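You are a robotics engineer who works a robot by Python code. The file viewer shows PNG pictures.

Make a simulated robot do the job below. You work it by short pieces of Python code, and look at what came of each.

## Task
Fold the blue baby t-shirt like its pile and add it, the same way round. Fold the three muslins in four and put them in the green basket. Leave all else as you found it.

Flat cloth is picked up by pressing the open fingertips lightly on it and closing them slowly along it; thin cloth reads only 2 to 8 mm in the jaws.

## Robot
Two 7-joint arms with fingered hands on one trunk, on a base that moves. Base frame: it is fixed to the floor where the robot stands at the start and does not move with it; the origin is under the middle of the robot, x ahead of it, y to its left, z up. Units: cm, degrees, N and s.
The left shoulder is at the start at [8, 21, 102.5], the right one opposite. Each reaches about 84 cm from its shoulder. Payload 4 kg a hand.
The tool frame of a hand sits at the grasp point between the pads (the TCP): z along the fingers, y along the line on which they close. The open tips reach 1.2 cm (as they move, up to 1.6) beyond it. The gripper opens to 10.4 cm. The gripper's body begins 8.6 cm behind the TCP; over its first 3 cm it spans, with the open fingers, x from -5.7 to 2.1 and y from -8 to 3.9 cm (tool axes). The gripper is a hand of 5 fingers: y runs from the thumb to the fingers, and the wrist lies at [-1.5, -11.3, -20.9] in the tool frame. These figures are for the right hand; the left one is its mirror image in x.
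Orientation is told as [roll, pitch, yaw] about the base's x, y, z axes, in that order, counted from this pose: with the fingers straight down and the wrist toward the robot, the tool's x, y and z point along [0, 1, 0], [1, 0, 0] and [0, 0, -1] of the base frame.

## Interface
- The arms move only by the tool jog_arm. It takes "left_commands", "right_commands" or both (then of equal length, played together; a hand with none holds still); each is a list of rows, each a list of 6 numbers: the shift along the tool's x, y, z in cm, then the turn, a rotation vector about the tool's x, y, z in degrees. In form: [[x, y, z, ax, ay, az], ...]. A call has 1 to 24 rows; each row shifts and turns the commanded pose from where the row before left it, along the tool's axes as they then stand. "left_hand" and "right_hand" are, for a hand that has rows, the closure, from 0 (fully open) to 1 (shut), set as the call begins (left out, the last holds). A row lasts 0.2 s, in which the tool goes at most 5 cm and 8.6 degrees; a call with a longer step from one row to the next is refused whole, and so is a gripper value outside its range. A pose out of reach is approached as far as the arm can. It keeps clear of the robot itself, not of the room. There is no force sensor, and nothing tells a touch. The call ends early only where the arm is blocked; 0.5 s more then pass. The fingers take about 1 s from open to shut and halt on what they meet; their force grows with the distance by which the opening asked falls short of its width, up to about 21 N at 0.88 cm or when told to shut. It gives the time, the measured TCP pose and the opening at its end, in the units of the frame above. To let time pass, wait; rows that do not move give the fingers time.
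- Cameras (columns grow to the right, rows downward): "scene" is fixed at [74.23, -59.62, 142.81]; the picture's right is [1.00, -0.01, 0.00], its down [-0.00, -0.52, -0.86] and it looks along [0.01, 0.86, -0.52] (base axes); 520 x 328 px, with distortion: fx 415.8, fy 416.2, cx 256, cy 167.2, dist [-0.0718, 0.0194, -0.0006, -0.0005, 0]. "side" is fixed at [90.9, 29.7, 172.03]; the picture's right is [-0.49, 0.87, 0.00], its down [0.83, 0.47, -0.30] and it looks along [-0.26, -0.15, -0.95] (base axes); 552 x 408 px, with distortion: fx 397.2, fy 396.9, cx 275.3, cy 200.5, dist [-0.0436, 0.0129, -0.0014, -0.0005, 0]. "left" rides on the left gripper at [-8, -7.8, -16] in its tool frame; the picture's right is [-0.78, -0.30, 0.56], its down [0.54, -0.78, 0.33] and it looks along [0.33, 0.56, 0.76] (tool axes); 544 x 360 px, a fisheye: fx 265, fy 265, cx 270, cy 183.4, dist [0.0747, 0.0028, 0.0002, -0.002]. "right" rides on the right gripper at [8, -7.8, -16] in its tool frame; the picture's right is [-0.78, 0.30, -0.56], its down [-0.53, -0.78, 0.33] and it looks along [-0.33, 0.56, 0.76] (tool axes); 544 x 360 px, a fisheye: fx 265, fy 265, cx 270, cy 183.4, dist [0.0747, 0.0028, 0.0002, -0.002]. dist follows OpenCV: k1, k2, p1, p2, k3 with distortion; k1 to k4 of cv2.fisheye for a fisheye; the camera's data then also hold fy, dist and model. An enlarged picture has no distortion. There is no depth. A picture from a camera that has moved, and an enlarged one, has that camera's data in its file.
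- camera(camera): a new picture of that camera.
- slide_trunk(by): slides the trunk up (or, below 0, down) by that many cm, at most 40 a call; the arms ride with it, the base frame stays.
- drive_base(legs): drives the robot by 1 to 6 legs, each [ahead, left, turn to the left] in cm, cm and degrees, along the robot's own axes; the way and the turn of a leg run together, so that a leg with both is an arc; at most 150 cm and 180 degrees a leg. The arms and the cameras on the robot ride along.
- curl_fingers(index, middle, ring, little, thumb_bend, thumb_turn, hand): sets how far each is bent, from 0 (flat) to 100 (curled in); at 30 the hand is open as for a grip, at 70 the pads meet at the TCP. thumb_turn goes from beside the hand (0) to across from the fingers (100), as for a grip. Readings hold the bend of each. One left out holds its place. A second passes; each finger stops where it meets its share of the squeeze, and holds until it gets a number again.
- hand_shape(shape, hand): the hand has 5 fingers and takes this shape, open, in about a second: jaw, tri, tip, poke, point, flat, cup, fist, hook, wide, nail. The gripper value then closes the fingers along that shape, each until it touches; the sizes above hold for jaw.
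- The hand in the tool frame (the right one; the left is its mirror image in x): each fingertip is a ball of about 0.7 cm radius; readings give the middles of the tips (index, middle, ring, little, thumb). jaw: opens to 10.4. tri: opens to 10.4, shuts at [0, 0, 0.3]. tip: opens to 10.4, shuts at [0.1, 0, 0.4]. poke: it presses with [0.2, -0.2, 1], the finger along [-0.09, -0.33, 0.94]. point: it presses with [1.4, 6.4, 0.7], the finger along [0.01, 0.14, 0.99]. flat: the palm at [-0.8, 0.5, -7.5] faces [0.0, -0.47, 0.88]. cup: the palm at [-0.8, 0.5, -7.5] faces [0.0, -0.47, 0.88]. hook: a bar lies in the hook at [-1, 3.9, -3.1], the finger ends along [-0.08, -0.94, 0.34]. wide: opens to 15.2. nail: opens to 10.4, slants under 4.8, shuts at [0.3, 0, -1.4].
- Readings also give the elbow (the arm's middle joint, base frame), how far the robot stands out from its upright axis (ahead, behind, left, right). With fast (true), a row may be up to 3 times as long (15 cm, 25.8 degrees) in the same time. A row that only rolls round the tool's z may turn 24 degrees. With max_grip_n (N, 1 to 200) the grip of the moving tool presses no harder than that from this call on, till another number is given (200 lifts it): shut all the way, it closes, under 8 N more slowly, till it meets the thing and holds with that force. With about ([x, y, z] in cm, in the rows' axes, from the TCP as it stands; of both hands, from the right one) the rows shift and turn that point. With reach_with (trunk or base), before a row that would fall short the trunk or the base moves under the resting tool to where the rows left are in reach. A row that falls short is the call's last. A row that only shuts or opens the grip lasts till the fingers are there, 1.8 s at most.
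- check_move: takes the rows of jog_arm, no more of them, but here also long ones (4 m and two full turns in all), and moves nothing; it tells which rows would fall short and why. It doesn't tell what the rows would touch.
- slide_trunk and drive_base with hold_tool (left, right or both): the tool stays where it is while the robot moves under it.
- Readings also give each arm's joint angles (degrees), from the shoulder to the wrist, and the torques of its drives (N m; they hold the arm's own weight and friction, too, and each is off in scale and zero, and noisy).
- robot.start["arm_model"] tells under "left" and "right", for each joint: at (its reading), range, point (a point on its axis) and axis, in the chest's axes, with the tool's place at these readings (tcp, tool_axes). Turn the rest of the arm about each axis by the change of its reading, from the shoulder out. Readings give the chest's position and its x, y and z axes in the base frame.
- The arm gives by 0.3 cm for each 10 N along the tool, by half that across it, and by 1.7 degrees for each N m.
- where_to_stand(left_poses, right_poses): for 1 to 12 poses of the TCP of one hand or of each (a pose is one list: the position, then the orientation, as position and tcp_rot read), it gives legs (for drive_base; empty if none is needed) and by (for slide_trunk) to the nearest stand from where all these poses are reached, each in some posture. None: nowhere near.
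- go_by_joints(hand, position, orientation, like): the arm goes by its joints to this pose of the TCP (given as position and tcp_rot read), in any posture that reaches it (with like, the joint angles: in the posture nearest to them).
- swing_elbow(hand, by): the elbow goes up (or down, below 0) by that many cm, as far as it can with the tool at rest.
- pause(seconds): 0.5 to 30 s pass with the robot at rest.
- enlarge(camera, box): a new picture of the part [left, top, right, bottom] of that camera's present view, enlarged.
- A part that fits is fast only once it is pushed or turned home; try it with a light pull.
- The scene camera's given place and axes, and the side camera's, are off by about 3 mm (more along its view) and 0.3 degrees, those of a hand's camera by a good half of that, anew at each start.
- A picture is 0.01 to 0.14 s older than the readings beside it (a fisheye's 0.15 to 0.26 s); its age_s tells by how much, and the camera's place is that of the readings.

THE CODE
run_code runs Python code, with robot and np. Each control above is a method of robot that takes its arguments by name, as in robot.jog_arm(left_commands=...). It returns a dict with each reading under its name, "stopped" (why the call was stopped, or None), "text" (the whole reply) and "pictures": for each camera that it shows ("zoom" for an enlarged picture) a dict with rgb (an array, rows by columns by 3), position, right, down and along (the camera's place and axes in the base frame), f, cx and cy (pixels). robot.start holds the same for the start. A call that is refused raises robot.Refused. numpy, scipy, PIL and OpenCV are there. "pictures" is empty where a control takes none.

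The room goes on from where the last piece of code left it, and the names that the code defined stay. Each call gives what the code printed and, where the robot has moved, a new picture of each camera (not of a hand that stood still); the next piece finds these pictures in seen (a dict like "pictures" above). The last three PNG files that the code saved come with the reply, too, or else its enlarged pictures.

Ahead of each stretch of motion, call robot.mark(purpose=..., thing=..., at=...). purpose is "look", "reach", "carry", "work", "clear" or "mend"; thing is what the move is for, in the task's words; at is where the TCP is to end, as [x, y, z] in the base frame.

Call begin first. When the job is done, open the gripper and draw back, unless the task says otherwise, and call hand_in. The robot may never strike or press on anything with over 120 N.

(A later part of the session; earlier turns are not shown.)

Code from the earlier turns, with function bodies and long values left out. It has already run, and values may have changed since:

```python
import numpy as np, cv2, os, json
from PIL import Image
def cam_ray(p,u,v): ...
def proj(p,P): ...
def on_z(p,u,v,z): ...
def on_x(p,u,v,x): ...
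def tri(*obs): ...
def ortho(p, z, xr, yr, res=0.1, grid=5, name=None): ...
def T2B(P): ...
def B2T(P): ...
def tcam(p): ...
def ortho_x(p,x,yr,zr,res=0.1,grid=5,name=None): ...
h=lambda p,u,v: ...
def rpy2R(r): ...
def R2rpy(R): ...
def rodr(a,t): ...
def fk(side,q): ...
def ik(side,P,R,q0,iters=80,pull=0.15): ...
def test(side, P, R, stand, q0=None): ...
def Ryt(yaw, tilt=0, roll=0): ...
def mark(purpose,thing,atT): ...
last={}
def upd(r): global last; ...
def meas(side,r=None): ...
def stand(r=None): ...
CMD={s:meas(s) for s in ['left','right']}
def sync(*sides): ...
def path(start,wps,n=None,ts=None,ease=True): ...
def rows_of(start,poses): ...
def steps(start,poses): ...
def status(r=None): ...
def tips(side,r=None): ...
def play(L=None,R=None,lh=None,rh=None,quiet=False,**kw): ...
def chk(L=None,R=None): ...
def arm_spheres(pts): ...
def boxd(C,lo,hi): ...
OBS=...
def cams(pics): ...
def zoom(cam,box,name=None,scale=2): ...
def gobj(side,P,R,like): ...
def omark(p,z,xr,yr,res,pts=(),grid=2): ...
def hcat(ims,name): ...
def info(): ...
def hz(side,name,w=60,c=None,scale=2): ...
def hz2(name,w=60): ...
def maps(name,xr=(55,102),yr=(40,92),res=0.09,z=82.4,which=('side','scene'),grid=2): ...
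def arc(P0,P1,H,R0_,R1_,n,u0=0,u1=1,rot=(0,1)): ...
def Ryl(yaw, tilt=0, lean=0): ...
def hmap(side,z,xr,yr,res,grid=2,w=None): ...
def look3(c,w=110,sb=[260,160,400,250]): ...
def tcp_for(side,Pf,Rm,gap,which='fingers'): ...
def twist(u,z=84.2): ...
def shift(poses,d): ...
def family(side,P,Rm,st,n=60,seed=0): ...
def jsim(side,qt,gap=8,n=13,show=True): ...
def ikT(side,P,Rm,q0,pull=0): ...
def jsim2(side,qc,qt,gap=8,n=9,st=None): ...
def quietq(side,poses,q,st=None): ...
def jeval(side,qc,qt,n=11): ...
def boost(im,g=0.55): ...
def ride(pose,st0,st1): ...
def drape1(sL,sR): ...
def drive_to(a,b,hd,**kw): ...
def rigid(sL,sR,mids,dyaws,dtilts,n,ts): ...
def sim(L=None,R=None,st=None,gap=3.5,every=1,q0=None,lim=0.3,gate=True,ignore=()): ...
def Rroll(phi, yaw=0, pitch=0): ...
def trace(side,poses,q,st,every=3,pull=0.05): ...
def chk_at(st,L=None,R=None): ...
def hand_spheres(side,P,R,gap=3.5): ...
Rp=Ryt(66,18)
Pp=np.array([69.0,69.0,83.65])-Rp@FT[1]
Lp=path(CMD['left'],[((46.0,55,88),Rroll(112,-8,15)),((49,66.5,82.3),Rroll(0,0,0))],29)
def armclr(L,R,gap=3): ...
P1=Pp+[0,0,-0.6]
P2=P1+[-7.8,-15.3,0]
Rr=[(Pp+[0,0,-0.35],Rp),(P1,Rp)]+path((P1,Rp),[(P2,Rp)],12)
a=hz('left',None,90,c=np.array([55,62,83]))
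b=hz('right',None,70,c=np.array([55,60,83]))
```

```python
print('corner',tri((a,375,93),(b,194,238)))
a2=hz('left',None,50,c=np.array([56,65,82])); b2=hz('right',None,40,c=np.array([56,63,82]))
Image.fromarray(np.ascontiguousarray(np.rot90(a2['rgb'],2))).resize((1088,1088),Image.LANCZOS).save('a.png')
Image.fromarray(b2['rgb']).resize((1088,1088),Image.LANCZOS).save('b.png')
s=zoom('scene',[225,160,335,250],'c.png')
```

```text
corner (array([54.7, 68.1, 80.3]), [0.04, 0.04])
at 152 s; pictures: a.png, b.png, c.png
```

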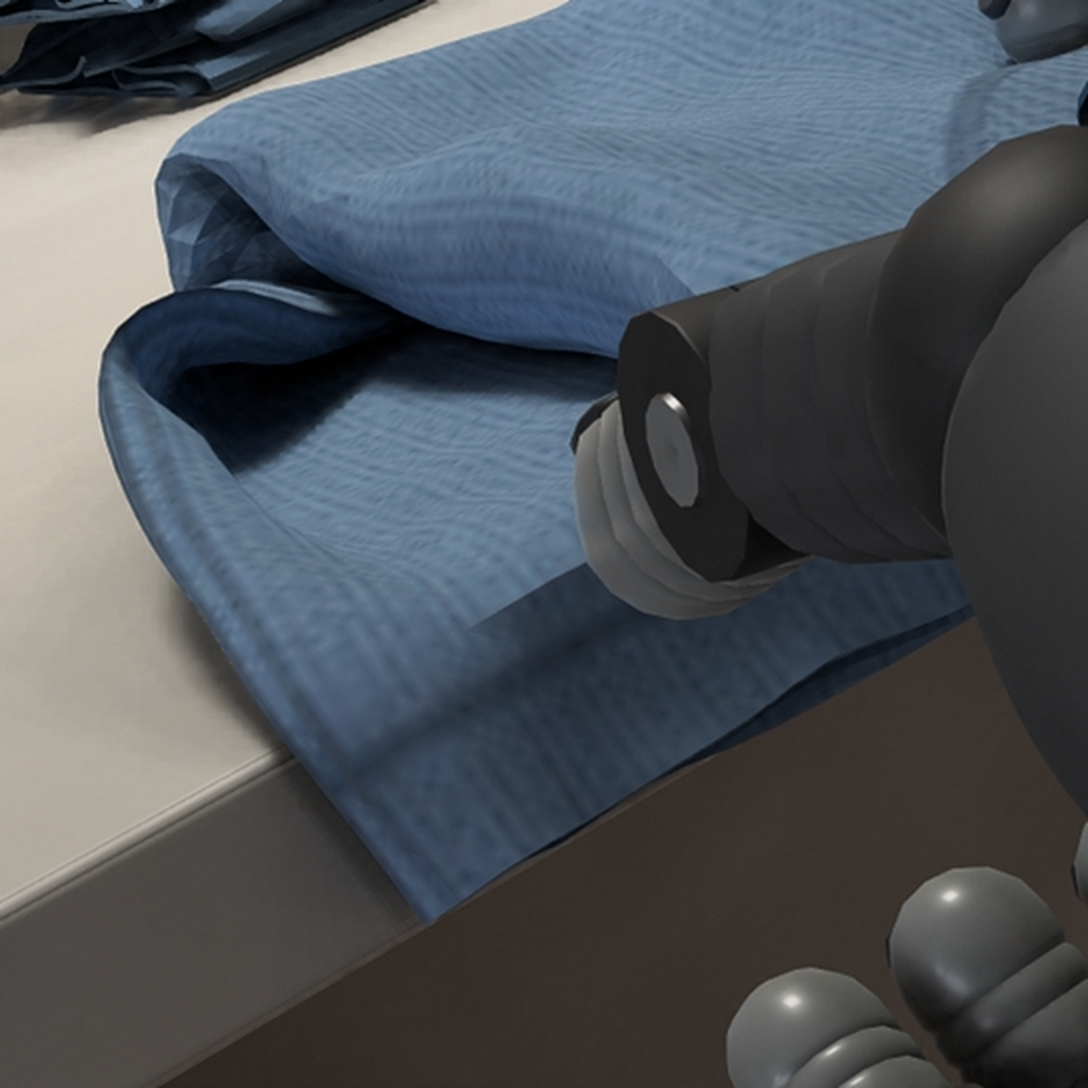

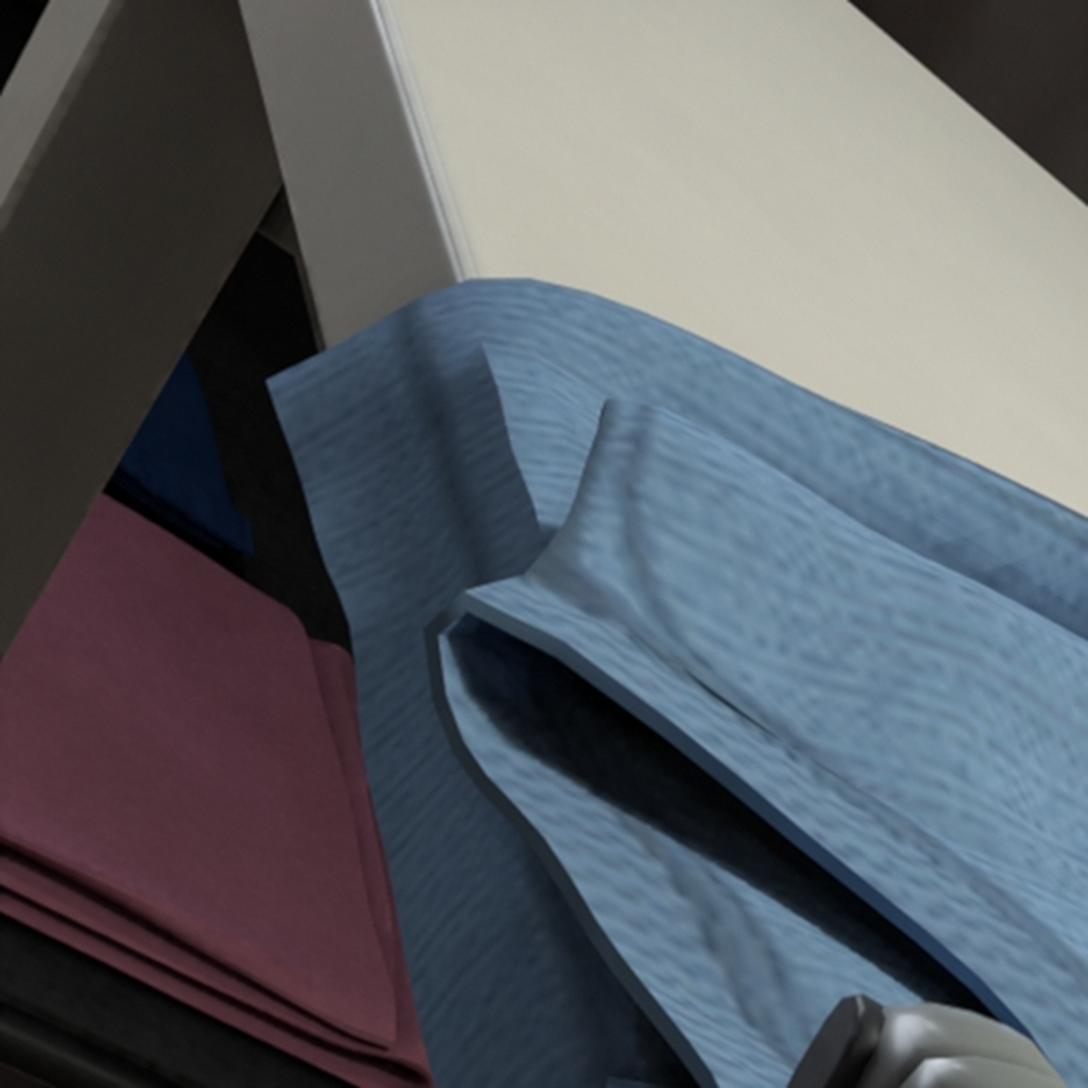

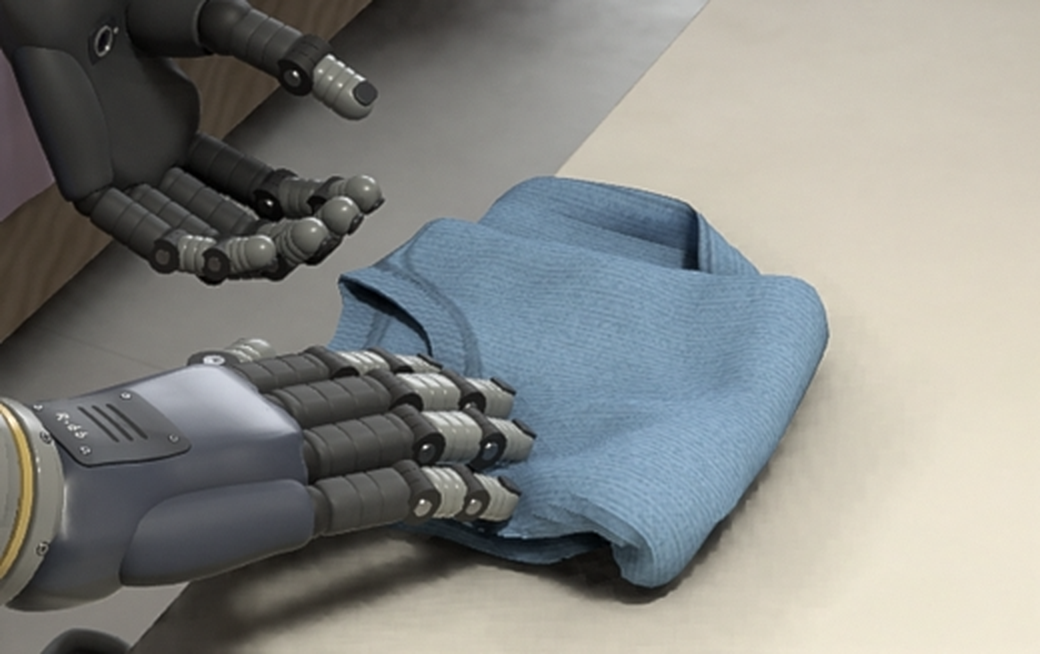

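```python
R_=Rroll(0,0,0)
Lp=path(CMD['left'],[((53.0,67.0,81.1),R_),((54.65,67.0,81.1),R_)],6)
q=sim(Lp,None,gap=3)
mark('mend','blue baby t-shirt',(54.1,67,81.9))
play(Lp,None,quiet=True)
print(tips('left').round(2))
a2=hz('left',None,60,c=np.array([55,66,81])); b2=hz('right',None,45,c=np.array([55,66,81]))
hcat([np.ascontiguousarray(np.rot90(a2['rgb'],2)),b2['rgb']],'a.png')
```

```text
{'left table': (3.5, 5), 'right table': (1.8, 5)} {'left': array([-52., -21.,  16.,  94., 139.,  35.,  63.]), 'right': array([  26.,    6.,  -24.,   78., -123.,   66.,   99.])}
[[55.  67.4 78.9]
 [55.  65.8 78.8]
 [54.6 64.  78.8]
 [53.4 62.5 78.7]
 [54.9 66.9 83.4]]
at 154 s; pictures: scene, left, side, a.png
```

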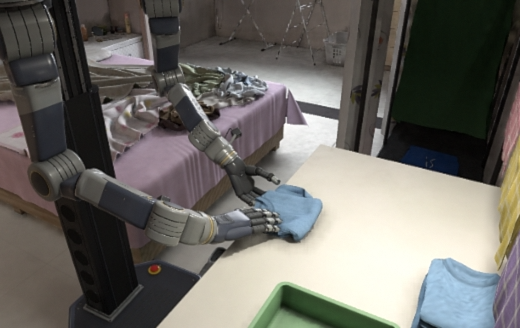

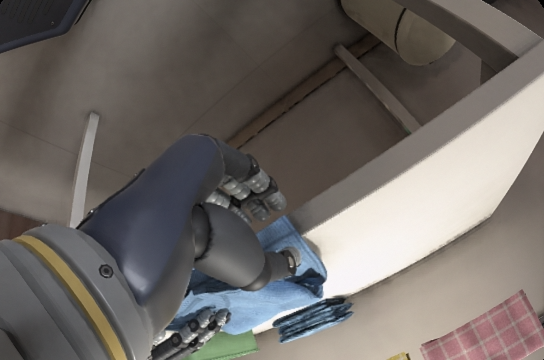

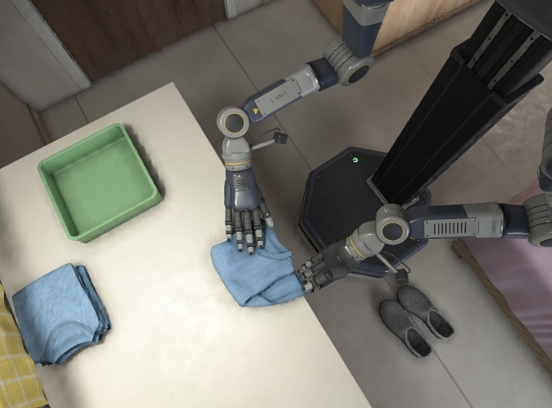

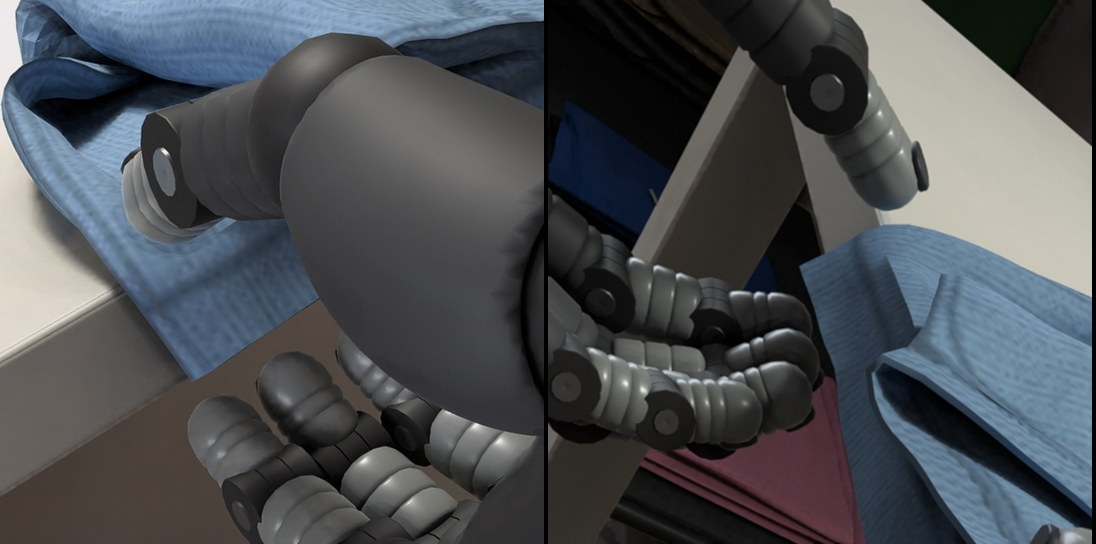

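```python
play([(np.array([54.65,67.0,81.7]),R_),(np.array([54.55,67.0,82.3]),R_),(np.array([54.4,67.0,82.6]),R_)],None,quiet=True)
play([(np.array([54.25,67.0,82.4]),R_),(np.array([54.2,67.0,82.3]),R_),(np.array([54.2,67.0,82.3]),R_)],None,lh=1,max_grip_n=12); info()
a2=hz('left',None,60,c=np.array([55,66,82])); b2=hz('right',None,45,c=np.array([55,66,82]))
hcat([np.ascontiguousarray(np.rot90(a2['rgb'],2)),b2['rgb']],'a.png'); s=zoom('scene',[225,160,335,250],'c.png')
```

```text
t 156.1 stopped None stand [ 11.   50.8   2.8 126.1]
 left: P [54.22 66.97 82.35] rpy [115.9  89.9 -64.3] err [ 0.02 -0.03  0.05] 0.2 gap 0.01 q [-52. -23.  15.  98. 140.  37.  62.] elb [ 8.7 82.3 99.4]
 right: P [56.35 45.43 78.52] rpy [  0.  -18.1  66.2] err [-0.12 -0.2   0.09] 0.2 gap 0.01 q [  22.    6.  -19.   79. -123.   68.   98.] elb [20.8 29.2 95.9]
left tips [[54.69 67.58 81.64] [54.63 65.87 81.66] [54.24 64.17 81.58] [54.49 66.95 83.21]] bend [69.0, 70.0, 70.0, 70.0, 71.0, 100.0] tq [0.61, 0.39, 1.85, 6.43, -0.63, -0.38, -0.02]
right tips [[58.66 53.66 83.81] [61.22 53.66 83.6 ] [62.76 51.98 83.92] [54.17 50.61 84.75]] bend [0.0, 0.0, 0.0, 0.0, 32.0, 0.0] tq [-0.45, 4.3, 0.36, 4.93, 0.47, -0.28, 0.06]
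at 157 s; pictures: scene, left, side, a.png, c.png
```

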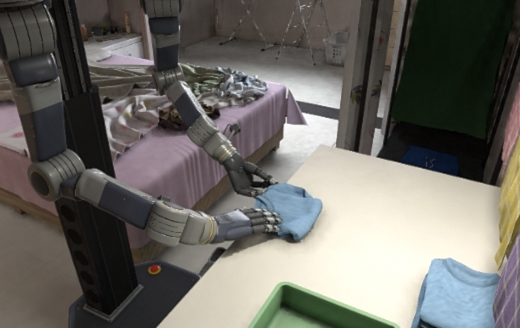

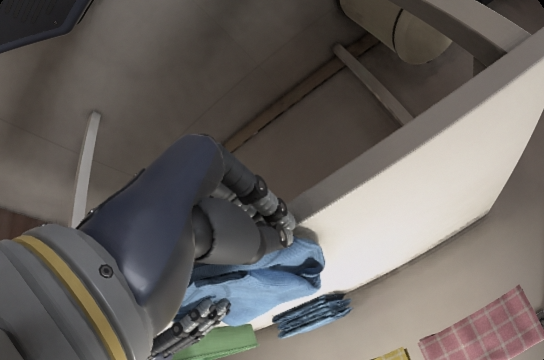

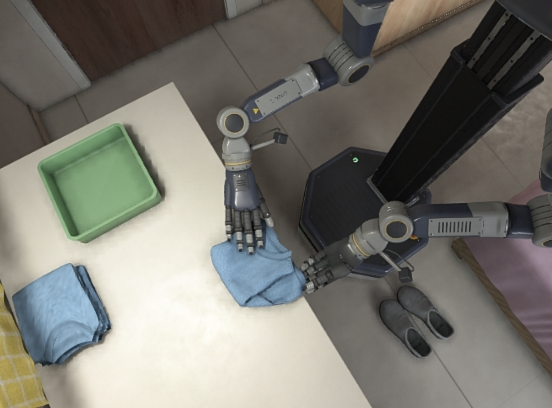

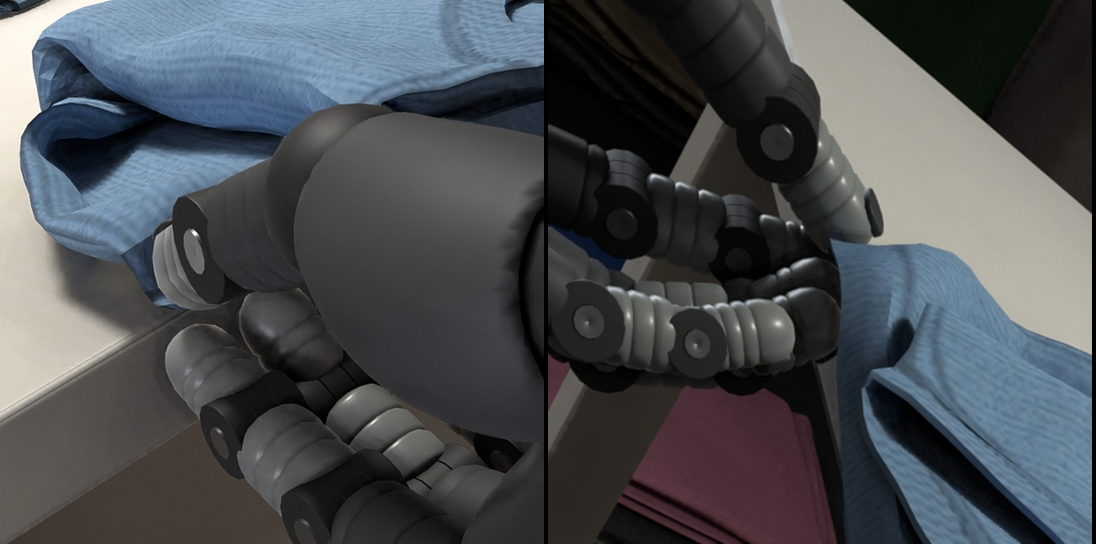

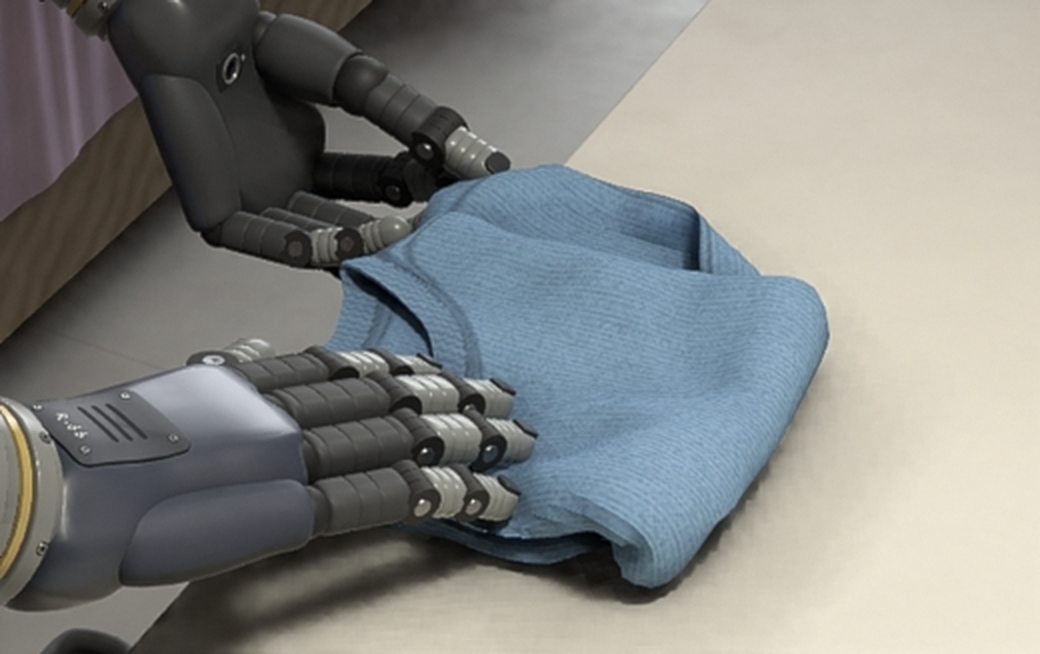

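```python
a2=hz('left',None,35,c=np.array([56,67,82.5])); b2=hz('right',None,25,c=np.array([56,66,82.5]))
Image.fromarray(np.ascontiguousarray(np.rot90(a2['rgb'],2))).resize((1088,1088),Image.LANCZOS).save('a.png')
Image.fromarray(b2['rgb']).resize((1088,1088),Image.LANCZOS).save('b.png')
zs=zoom('side',[240,240,335,320]); Image.fromarray(omark(zs,82.6,(48,72),(52,74),0.025,list(tips('left')),1)).save('c.png')
```

```text
at 157 s; pictures: a.png, b.png, c.png
```

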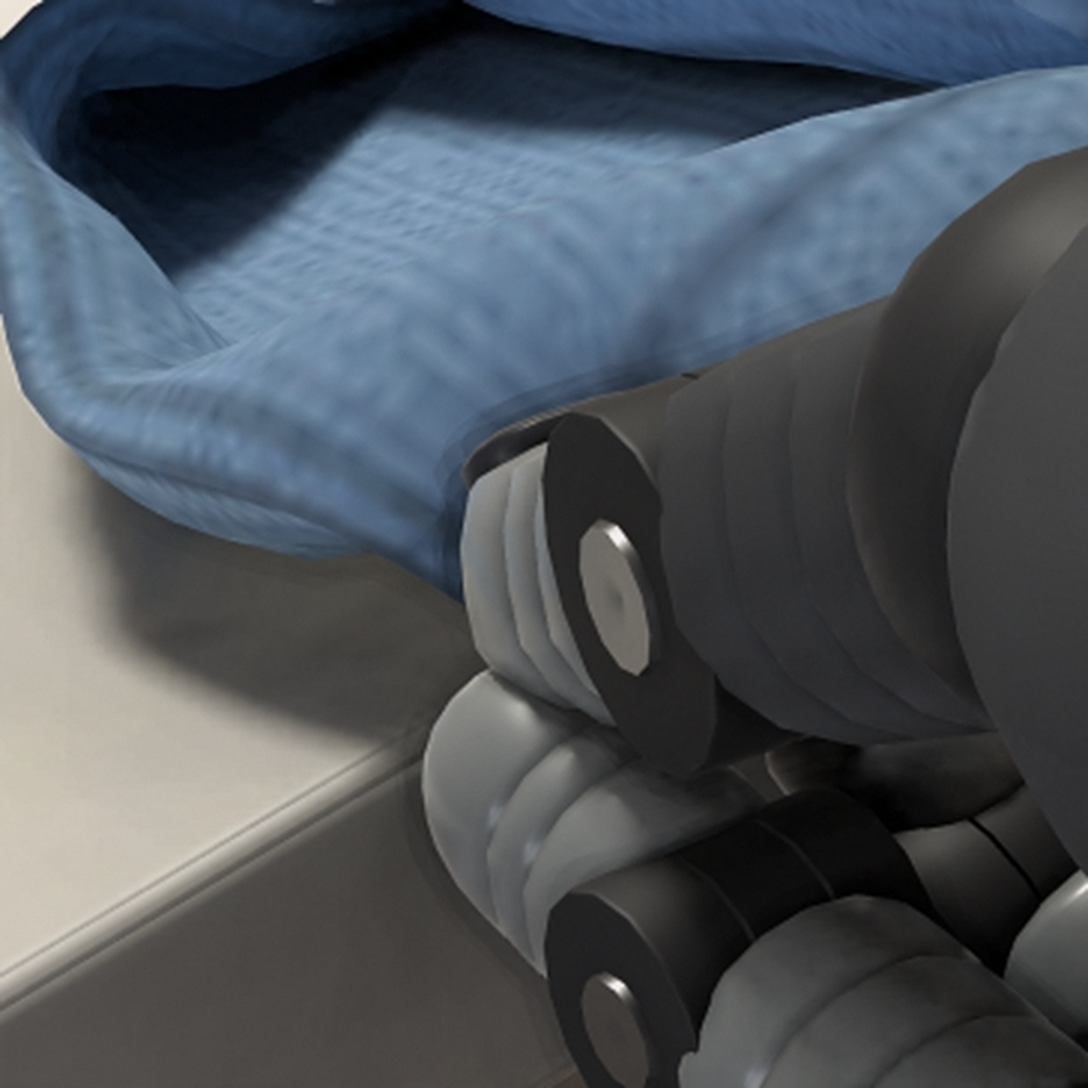

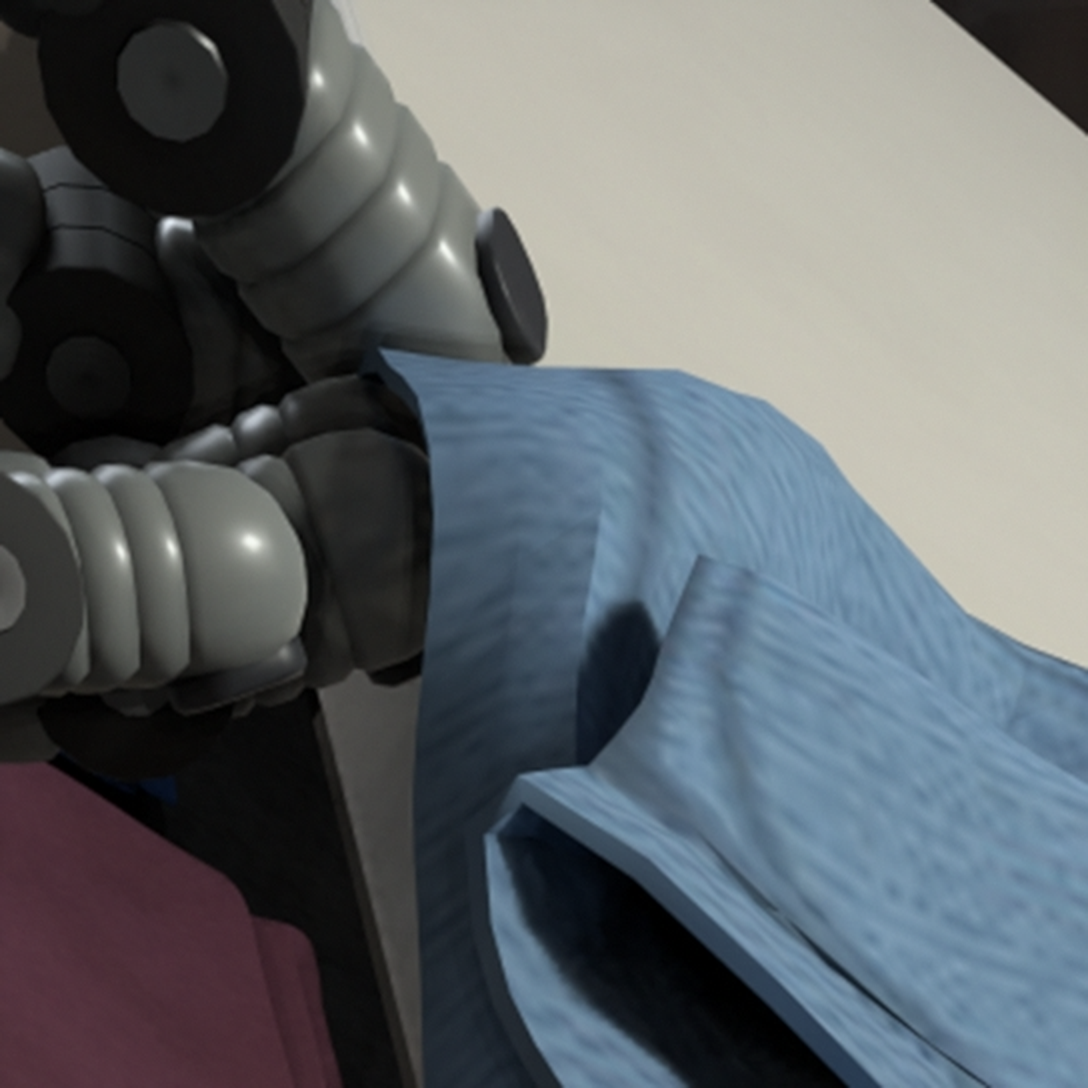

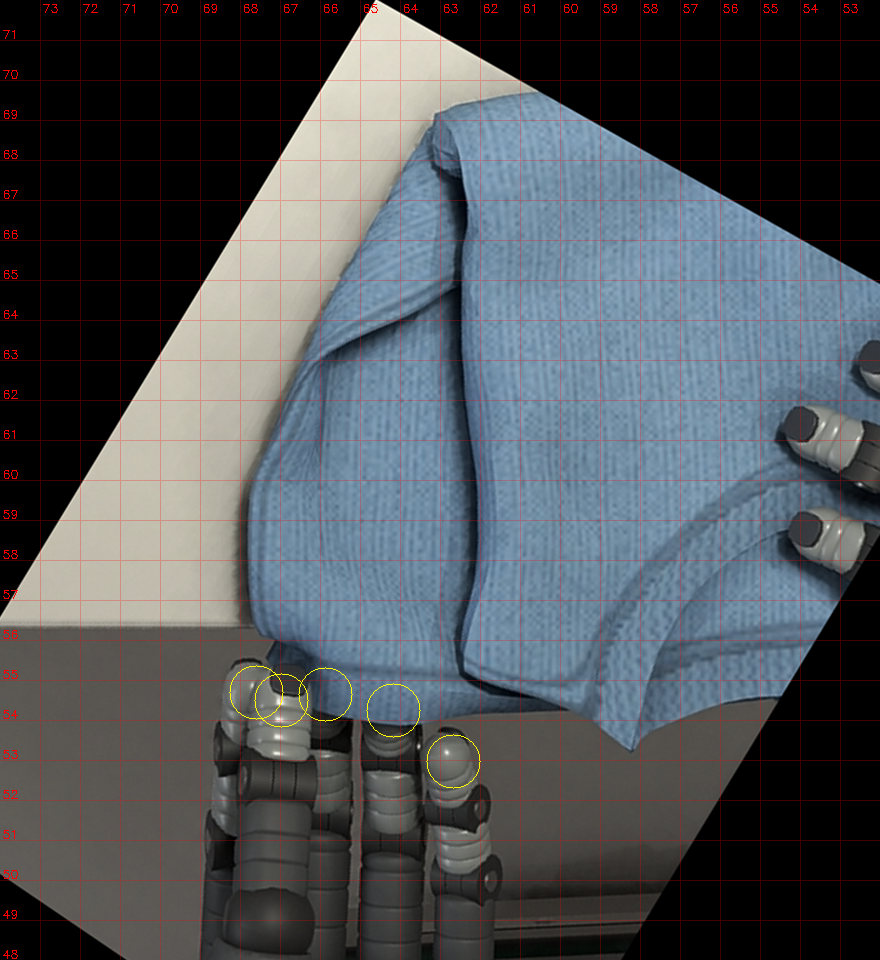

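```python
W=[((54.0,66.8,82.6),Rroll(50,0,2)),((53.8,65.9,82.9),Rroll(110,0,6)),((53.7,64.6,82.4),Rroll(160,0,10))]
Lp=path(CMD['left'],W,22)
print(steps(CMD['left'],Lp)); q=sim(Lp,None,gap=0)
print(min(float((boxd(hand_spheres('left',*p,0)[0],*OBS['table'])-hand_spheres('left',*p,0)[1]).min()) for p in Lp))
mark('mend','blue baby t-shirt',W[-1][0])
play(Lp,None,max_grip_n=16); info()
def lookflap(c=(56,63,82.5)):
    a2=hz('left',None,60,c=np.array(c)); b2=hz('right',None,45,c=np.array(c)); hcat([a2['rgb'],b2['rgb']],'a.png')
    s=zoom('scene',[225,160,335,250],'b.png')
    zs=zoom('side',[205,215,335,320]); Image.fromarray(omark(zs,82.8,(48,72),(46,72),0.03,[],1)).save('c.png')
lookflap()
```

```text
(np.float64(0.2), np.float64(9.35))
{'left table': (3.9, 0), 'right table': (1.8, 21)} {'left': array([-39.,  -5.,  -1.,  45.,  44.,  86.,  -8.]), 'right': array([  36.,    7.,  -36.,   78., -122.,   65.,  100.])}
0.4183685936360717
Traceback (most recent call last):
  File "code105", line 6, in <module>
    play(Lp,None,max_grip_n=16); info()
    ~~~~^^^^^^^^^^^^^^^^^^^^^^^
  File "code13", line 41, in play
    a,b=steps(CMD[s],p); assert a<=5.0 and b<=8.6,(s,a,b)
                                ^^^^^^^^^^^^^^^^^
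AssertionError: ('left', np.float64(0.2), np.float64(9.35))
at 157 s; pictures: none, as the robot has not moved
```

```python
Lp=path(CMD['left'],W,21,ease=False)
play(Lp,None,max_grip_n=16); info()
def lookflap(c=(56,63,82.5)):
    a2=hz('left',None,60,c=np.array(c)); b2=hz('right',None,45,c=np.array(c)); hcat([a2['rgb'],b2['rgb']],'a.png')
    s=zoom('scene',[225,160,335,250],'b.png')
    zs=zoom('side',[205,215,335,320]); Image.fromarray(omark(zs,82.8,(48,72),(46,72),0.03,[],1)).save('c.png')
lookflap()
```

```text
t 161.6 stopped None stand [ 11.   50.8   2.8 126.2]
 left: P [53.67 64.55 82.48] rpy [-63.1 -67.7  64.9] err [-0.03 -0.05  0.08] 0.2 gap 0.01 q [-53.  -5.  10.  46.  47.  87.  -9.] elb [14.4 75.3 96.3]
 right: P [56.33 45.42 78.51] rpy [  0.  -18.1  66.2] err [-0.14 -0.21  0.08] 0.2 gap 0.01 q [  22.    6.  -19.   79. -123.   68.   98.] elb [20.5 29.2 96. ]
left tips [[54.06 63.88 82.71] [54.1  65.69 82.24] [53.53 67.2  81.49] [53.91 64.67 82.07]] bend [70.0, 71.0, 72.0, 72.0, 70.0, 100.0] tq [0.47, 3.42, 1.25, 4.75, -0.65, 1.24, 0.06]
right tips [[58.65 53.65 83.8 ] [61.2  53.7  83.72] [62.84 51.93 84.08] [54.15 50.6  84.74]] bend [0.0, 0.0, 0.0, 0.0, 32.0, 0.0] tq [-0.78, 4.65, 0.35, 5.18, 0.52, -0.31, 0.1]
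at 162 s; pictures: scene, left, side, a.png, b.png, c.png
```

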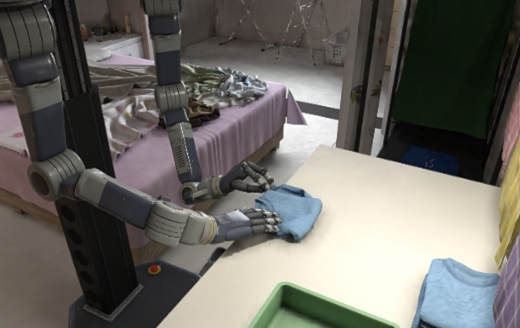

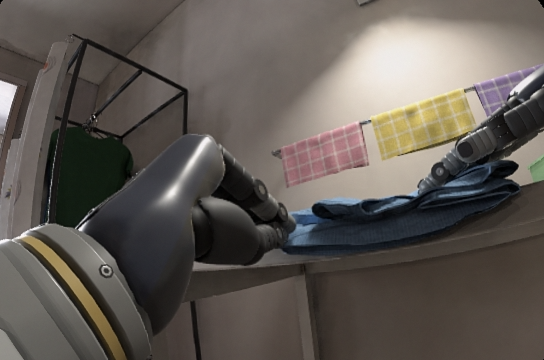

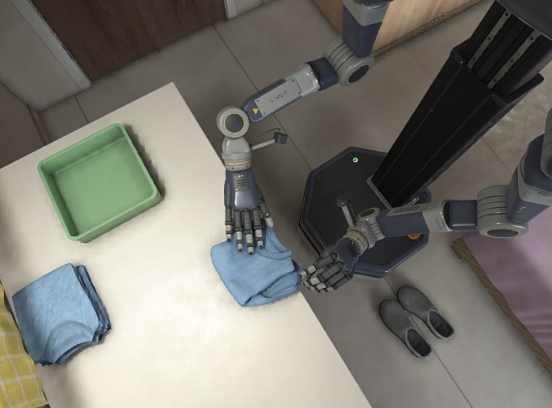

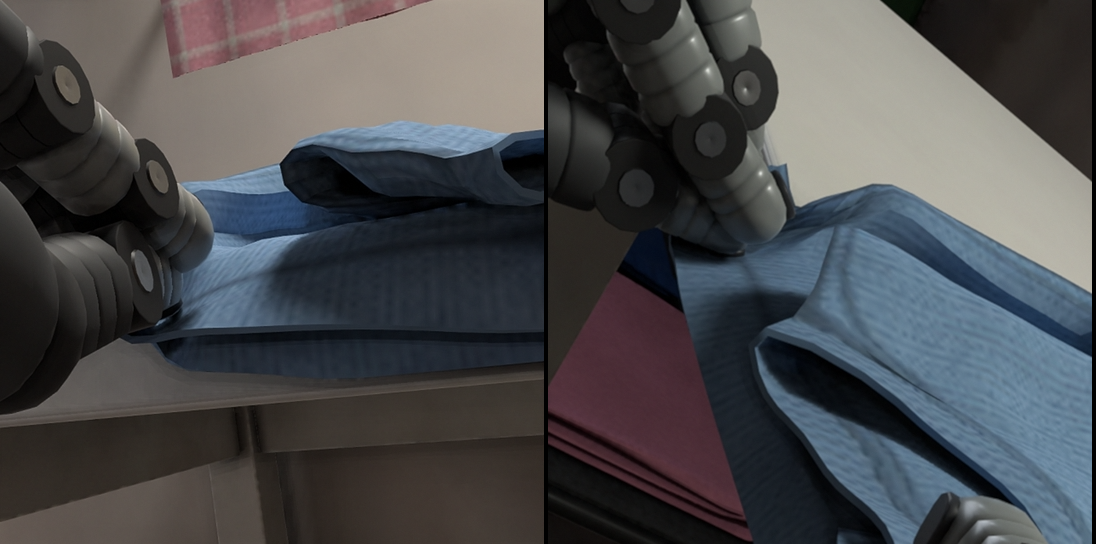

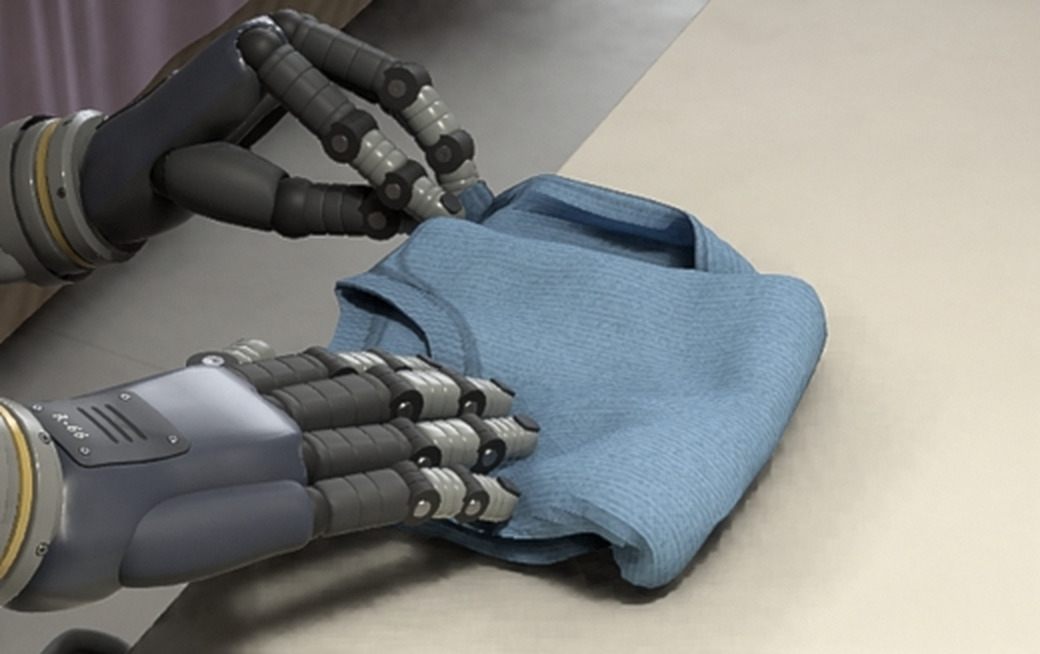

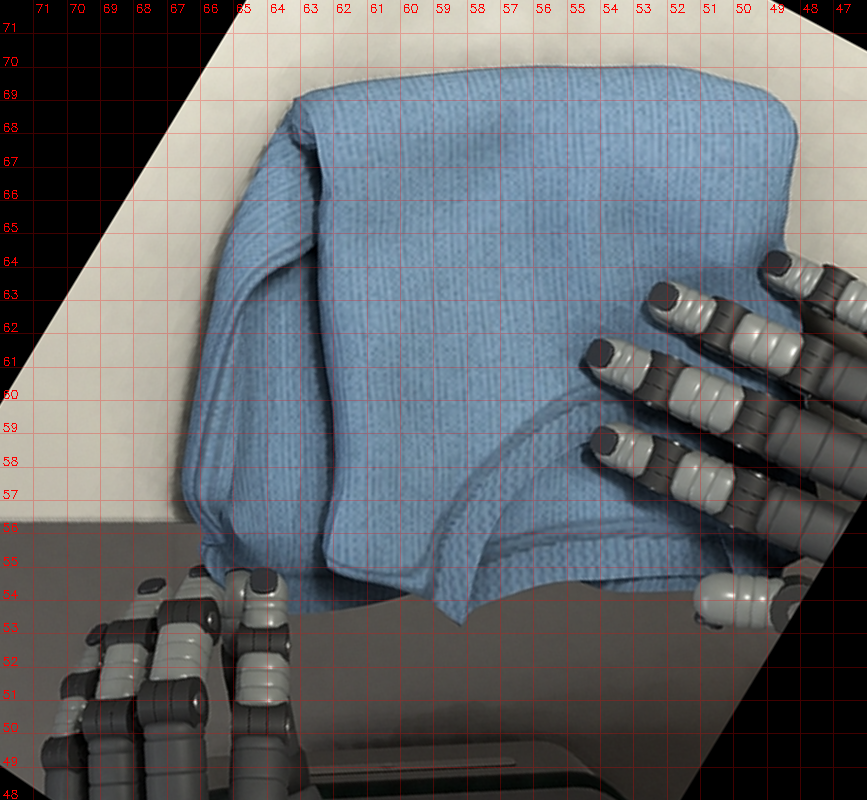

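```python
W=[((53.1,63.2,81.6),Rroll(175,0,12)),((52.9,61.0,81.2),Rroll(180,0,13))]
Lp=path(CMD['left'],W,8)
q=sim(Lp,None,gap=0)
mark('mend','blue baby t-shirt',W[-1][0])
play(Lp,None); lookflap((56,62,82.5))
```

```text
{'left table': (4.8, 0), 'right table': (1.8, 7), 'arms': (7.1, 7)} {'left': array([-48.,  -6.,   5.,  46.,  37.,  82., -24.]), 'right': array([  27.,    6.,  -25.,   78., -123.,   66.,   99.])}
t 164.0 stopped None stand [ 11.   50.8   2.8 126.2]
 left: P [53.05 60.92 81.26] rpy [ -0.1 -77.3   0.1] err [ 0.15 -0.08  0.06] 0.3 gap 0.01 q [-53.  -6.   9.  46.  38.  82. -25.] elb [14.6 76.2 96.4]
 right: P [56.34 45.41 78.51] rpy [  0.  -18.1  66.2] err [-0.13 -0.22  0.08] 0.2 gap 0.01 q [  22.    6.  -19.   79. -123.   68.   98.] elb [20.5 29.2 96. ]
at 164 s; pictures: scene, left, side, a.png, b.png, c.png
```

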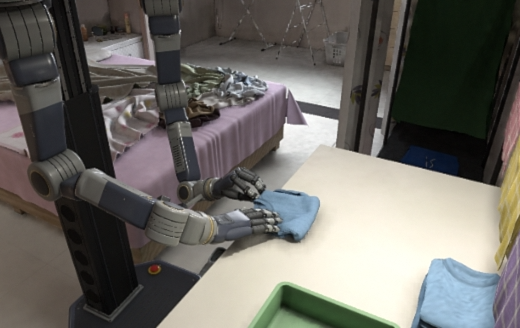

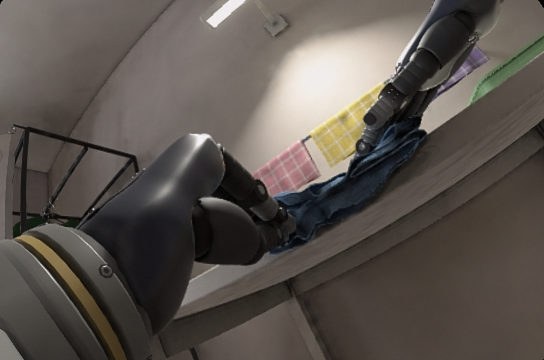

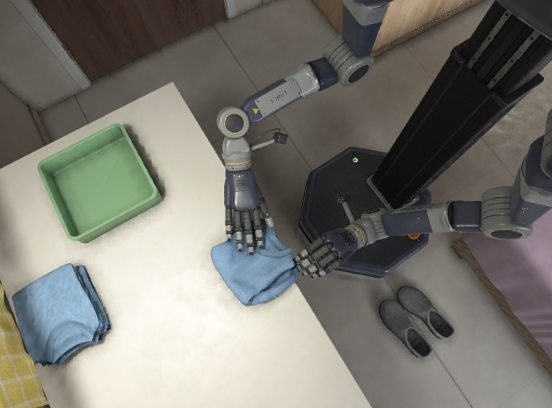

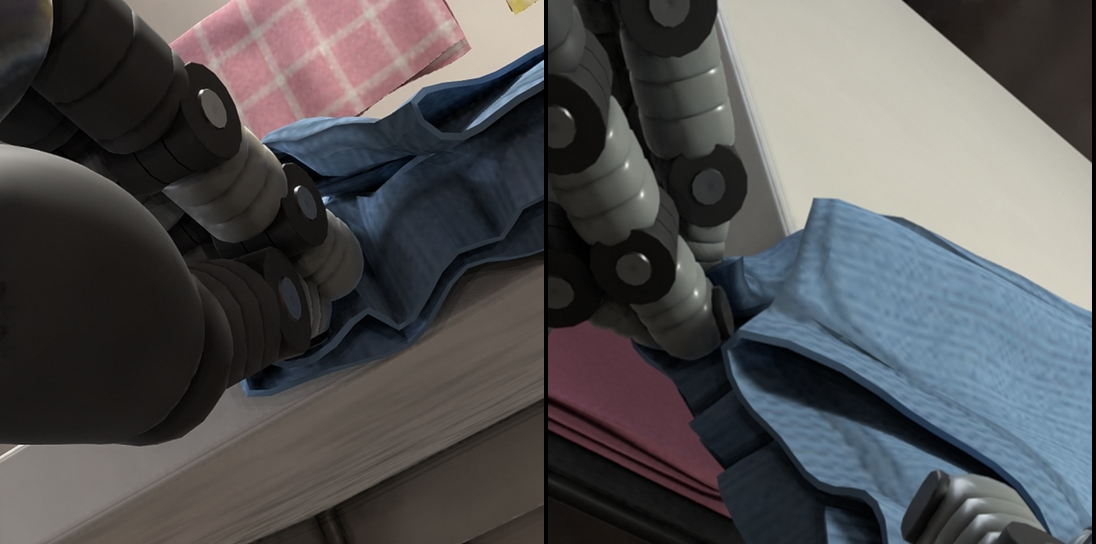

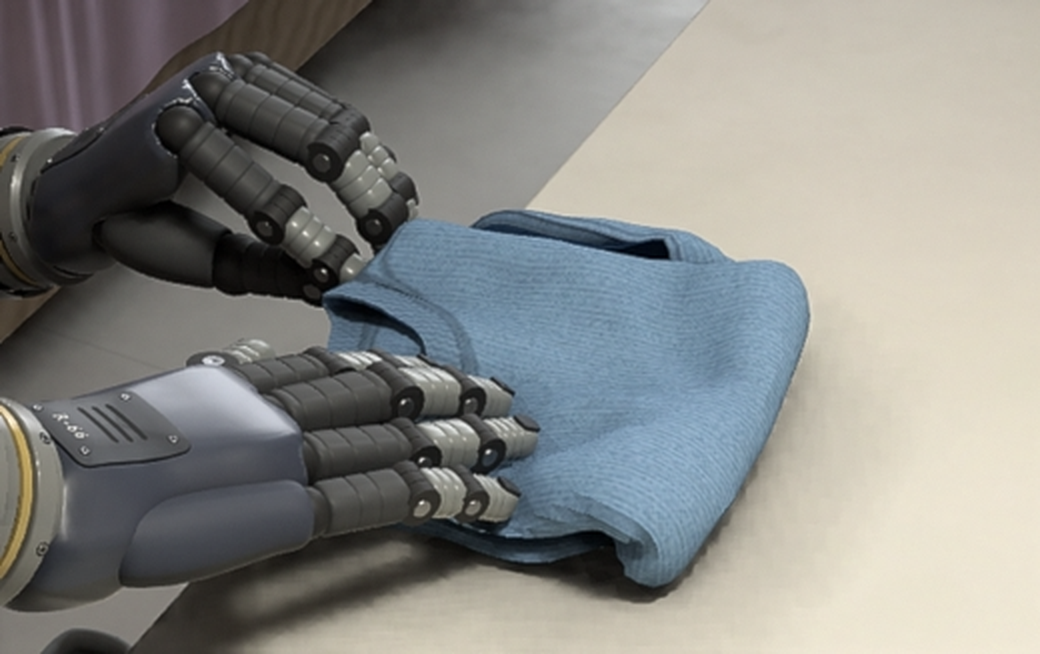

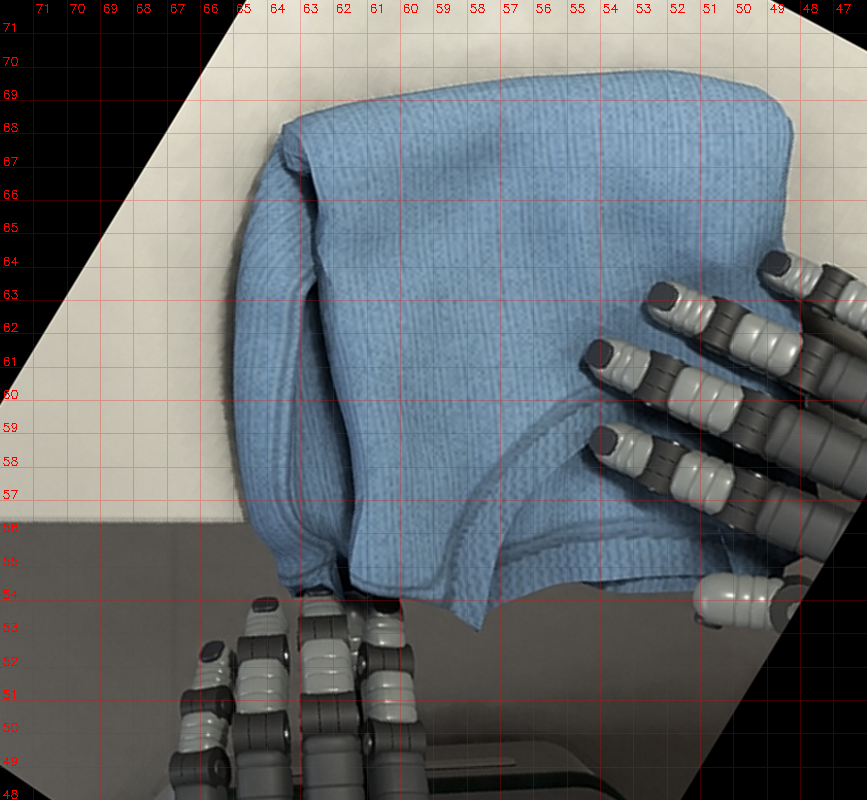

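```python
W=[((52.8,60.3,82.0),Rroll(180,0,12)),((52.7,58.2,82.2),Rroll(180,0,12))]
Lp=path(CMD['left'],W,6)
q=sim(Lp,None,gap=0)
mark('mend','blue baby t-shirt',W[-1][0])
play(Lp,None); lookflap((56,60,82.5))
```

```text
{'left table': (5.3, 0), 'right table': (1.8, 5), 'arms': (5.1, 5)} {'left': array([-51.,  -4.,   2.,  46.,  41.,  84., -29.]), 'right': array([  26.,    6.,  -24.,   78., -123.,   66.,   99.])}
t 166.5 stopped None stand [ 11.   50.8   2.8 126.2]
 left: P [52.85 58.19 82.25] rpy [ -0.5 -78.    0.4] err [ 0.15 -0.01  0.05] 0.1 gap 0.01 q [-54.  -4.   4.  47.  42.  84. -30.] elb [15.  75.5 96.1]
 right: P [56.34 45.41 78.51] rpy [  0.  -18.1  66.2] err [-0.13 -0.22  0.08] 0.2 gap 0.01 q [  22.    6.  -19.   79. -123.   68.   98.] elb [20.5 29.2 96. ]
at 166 s; pictures: scene, left, side, a.png, b.png, c.png
```

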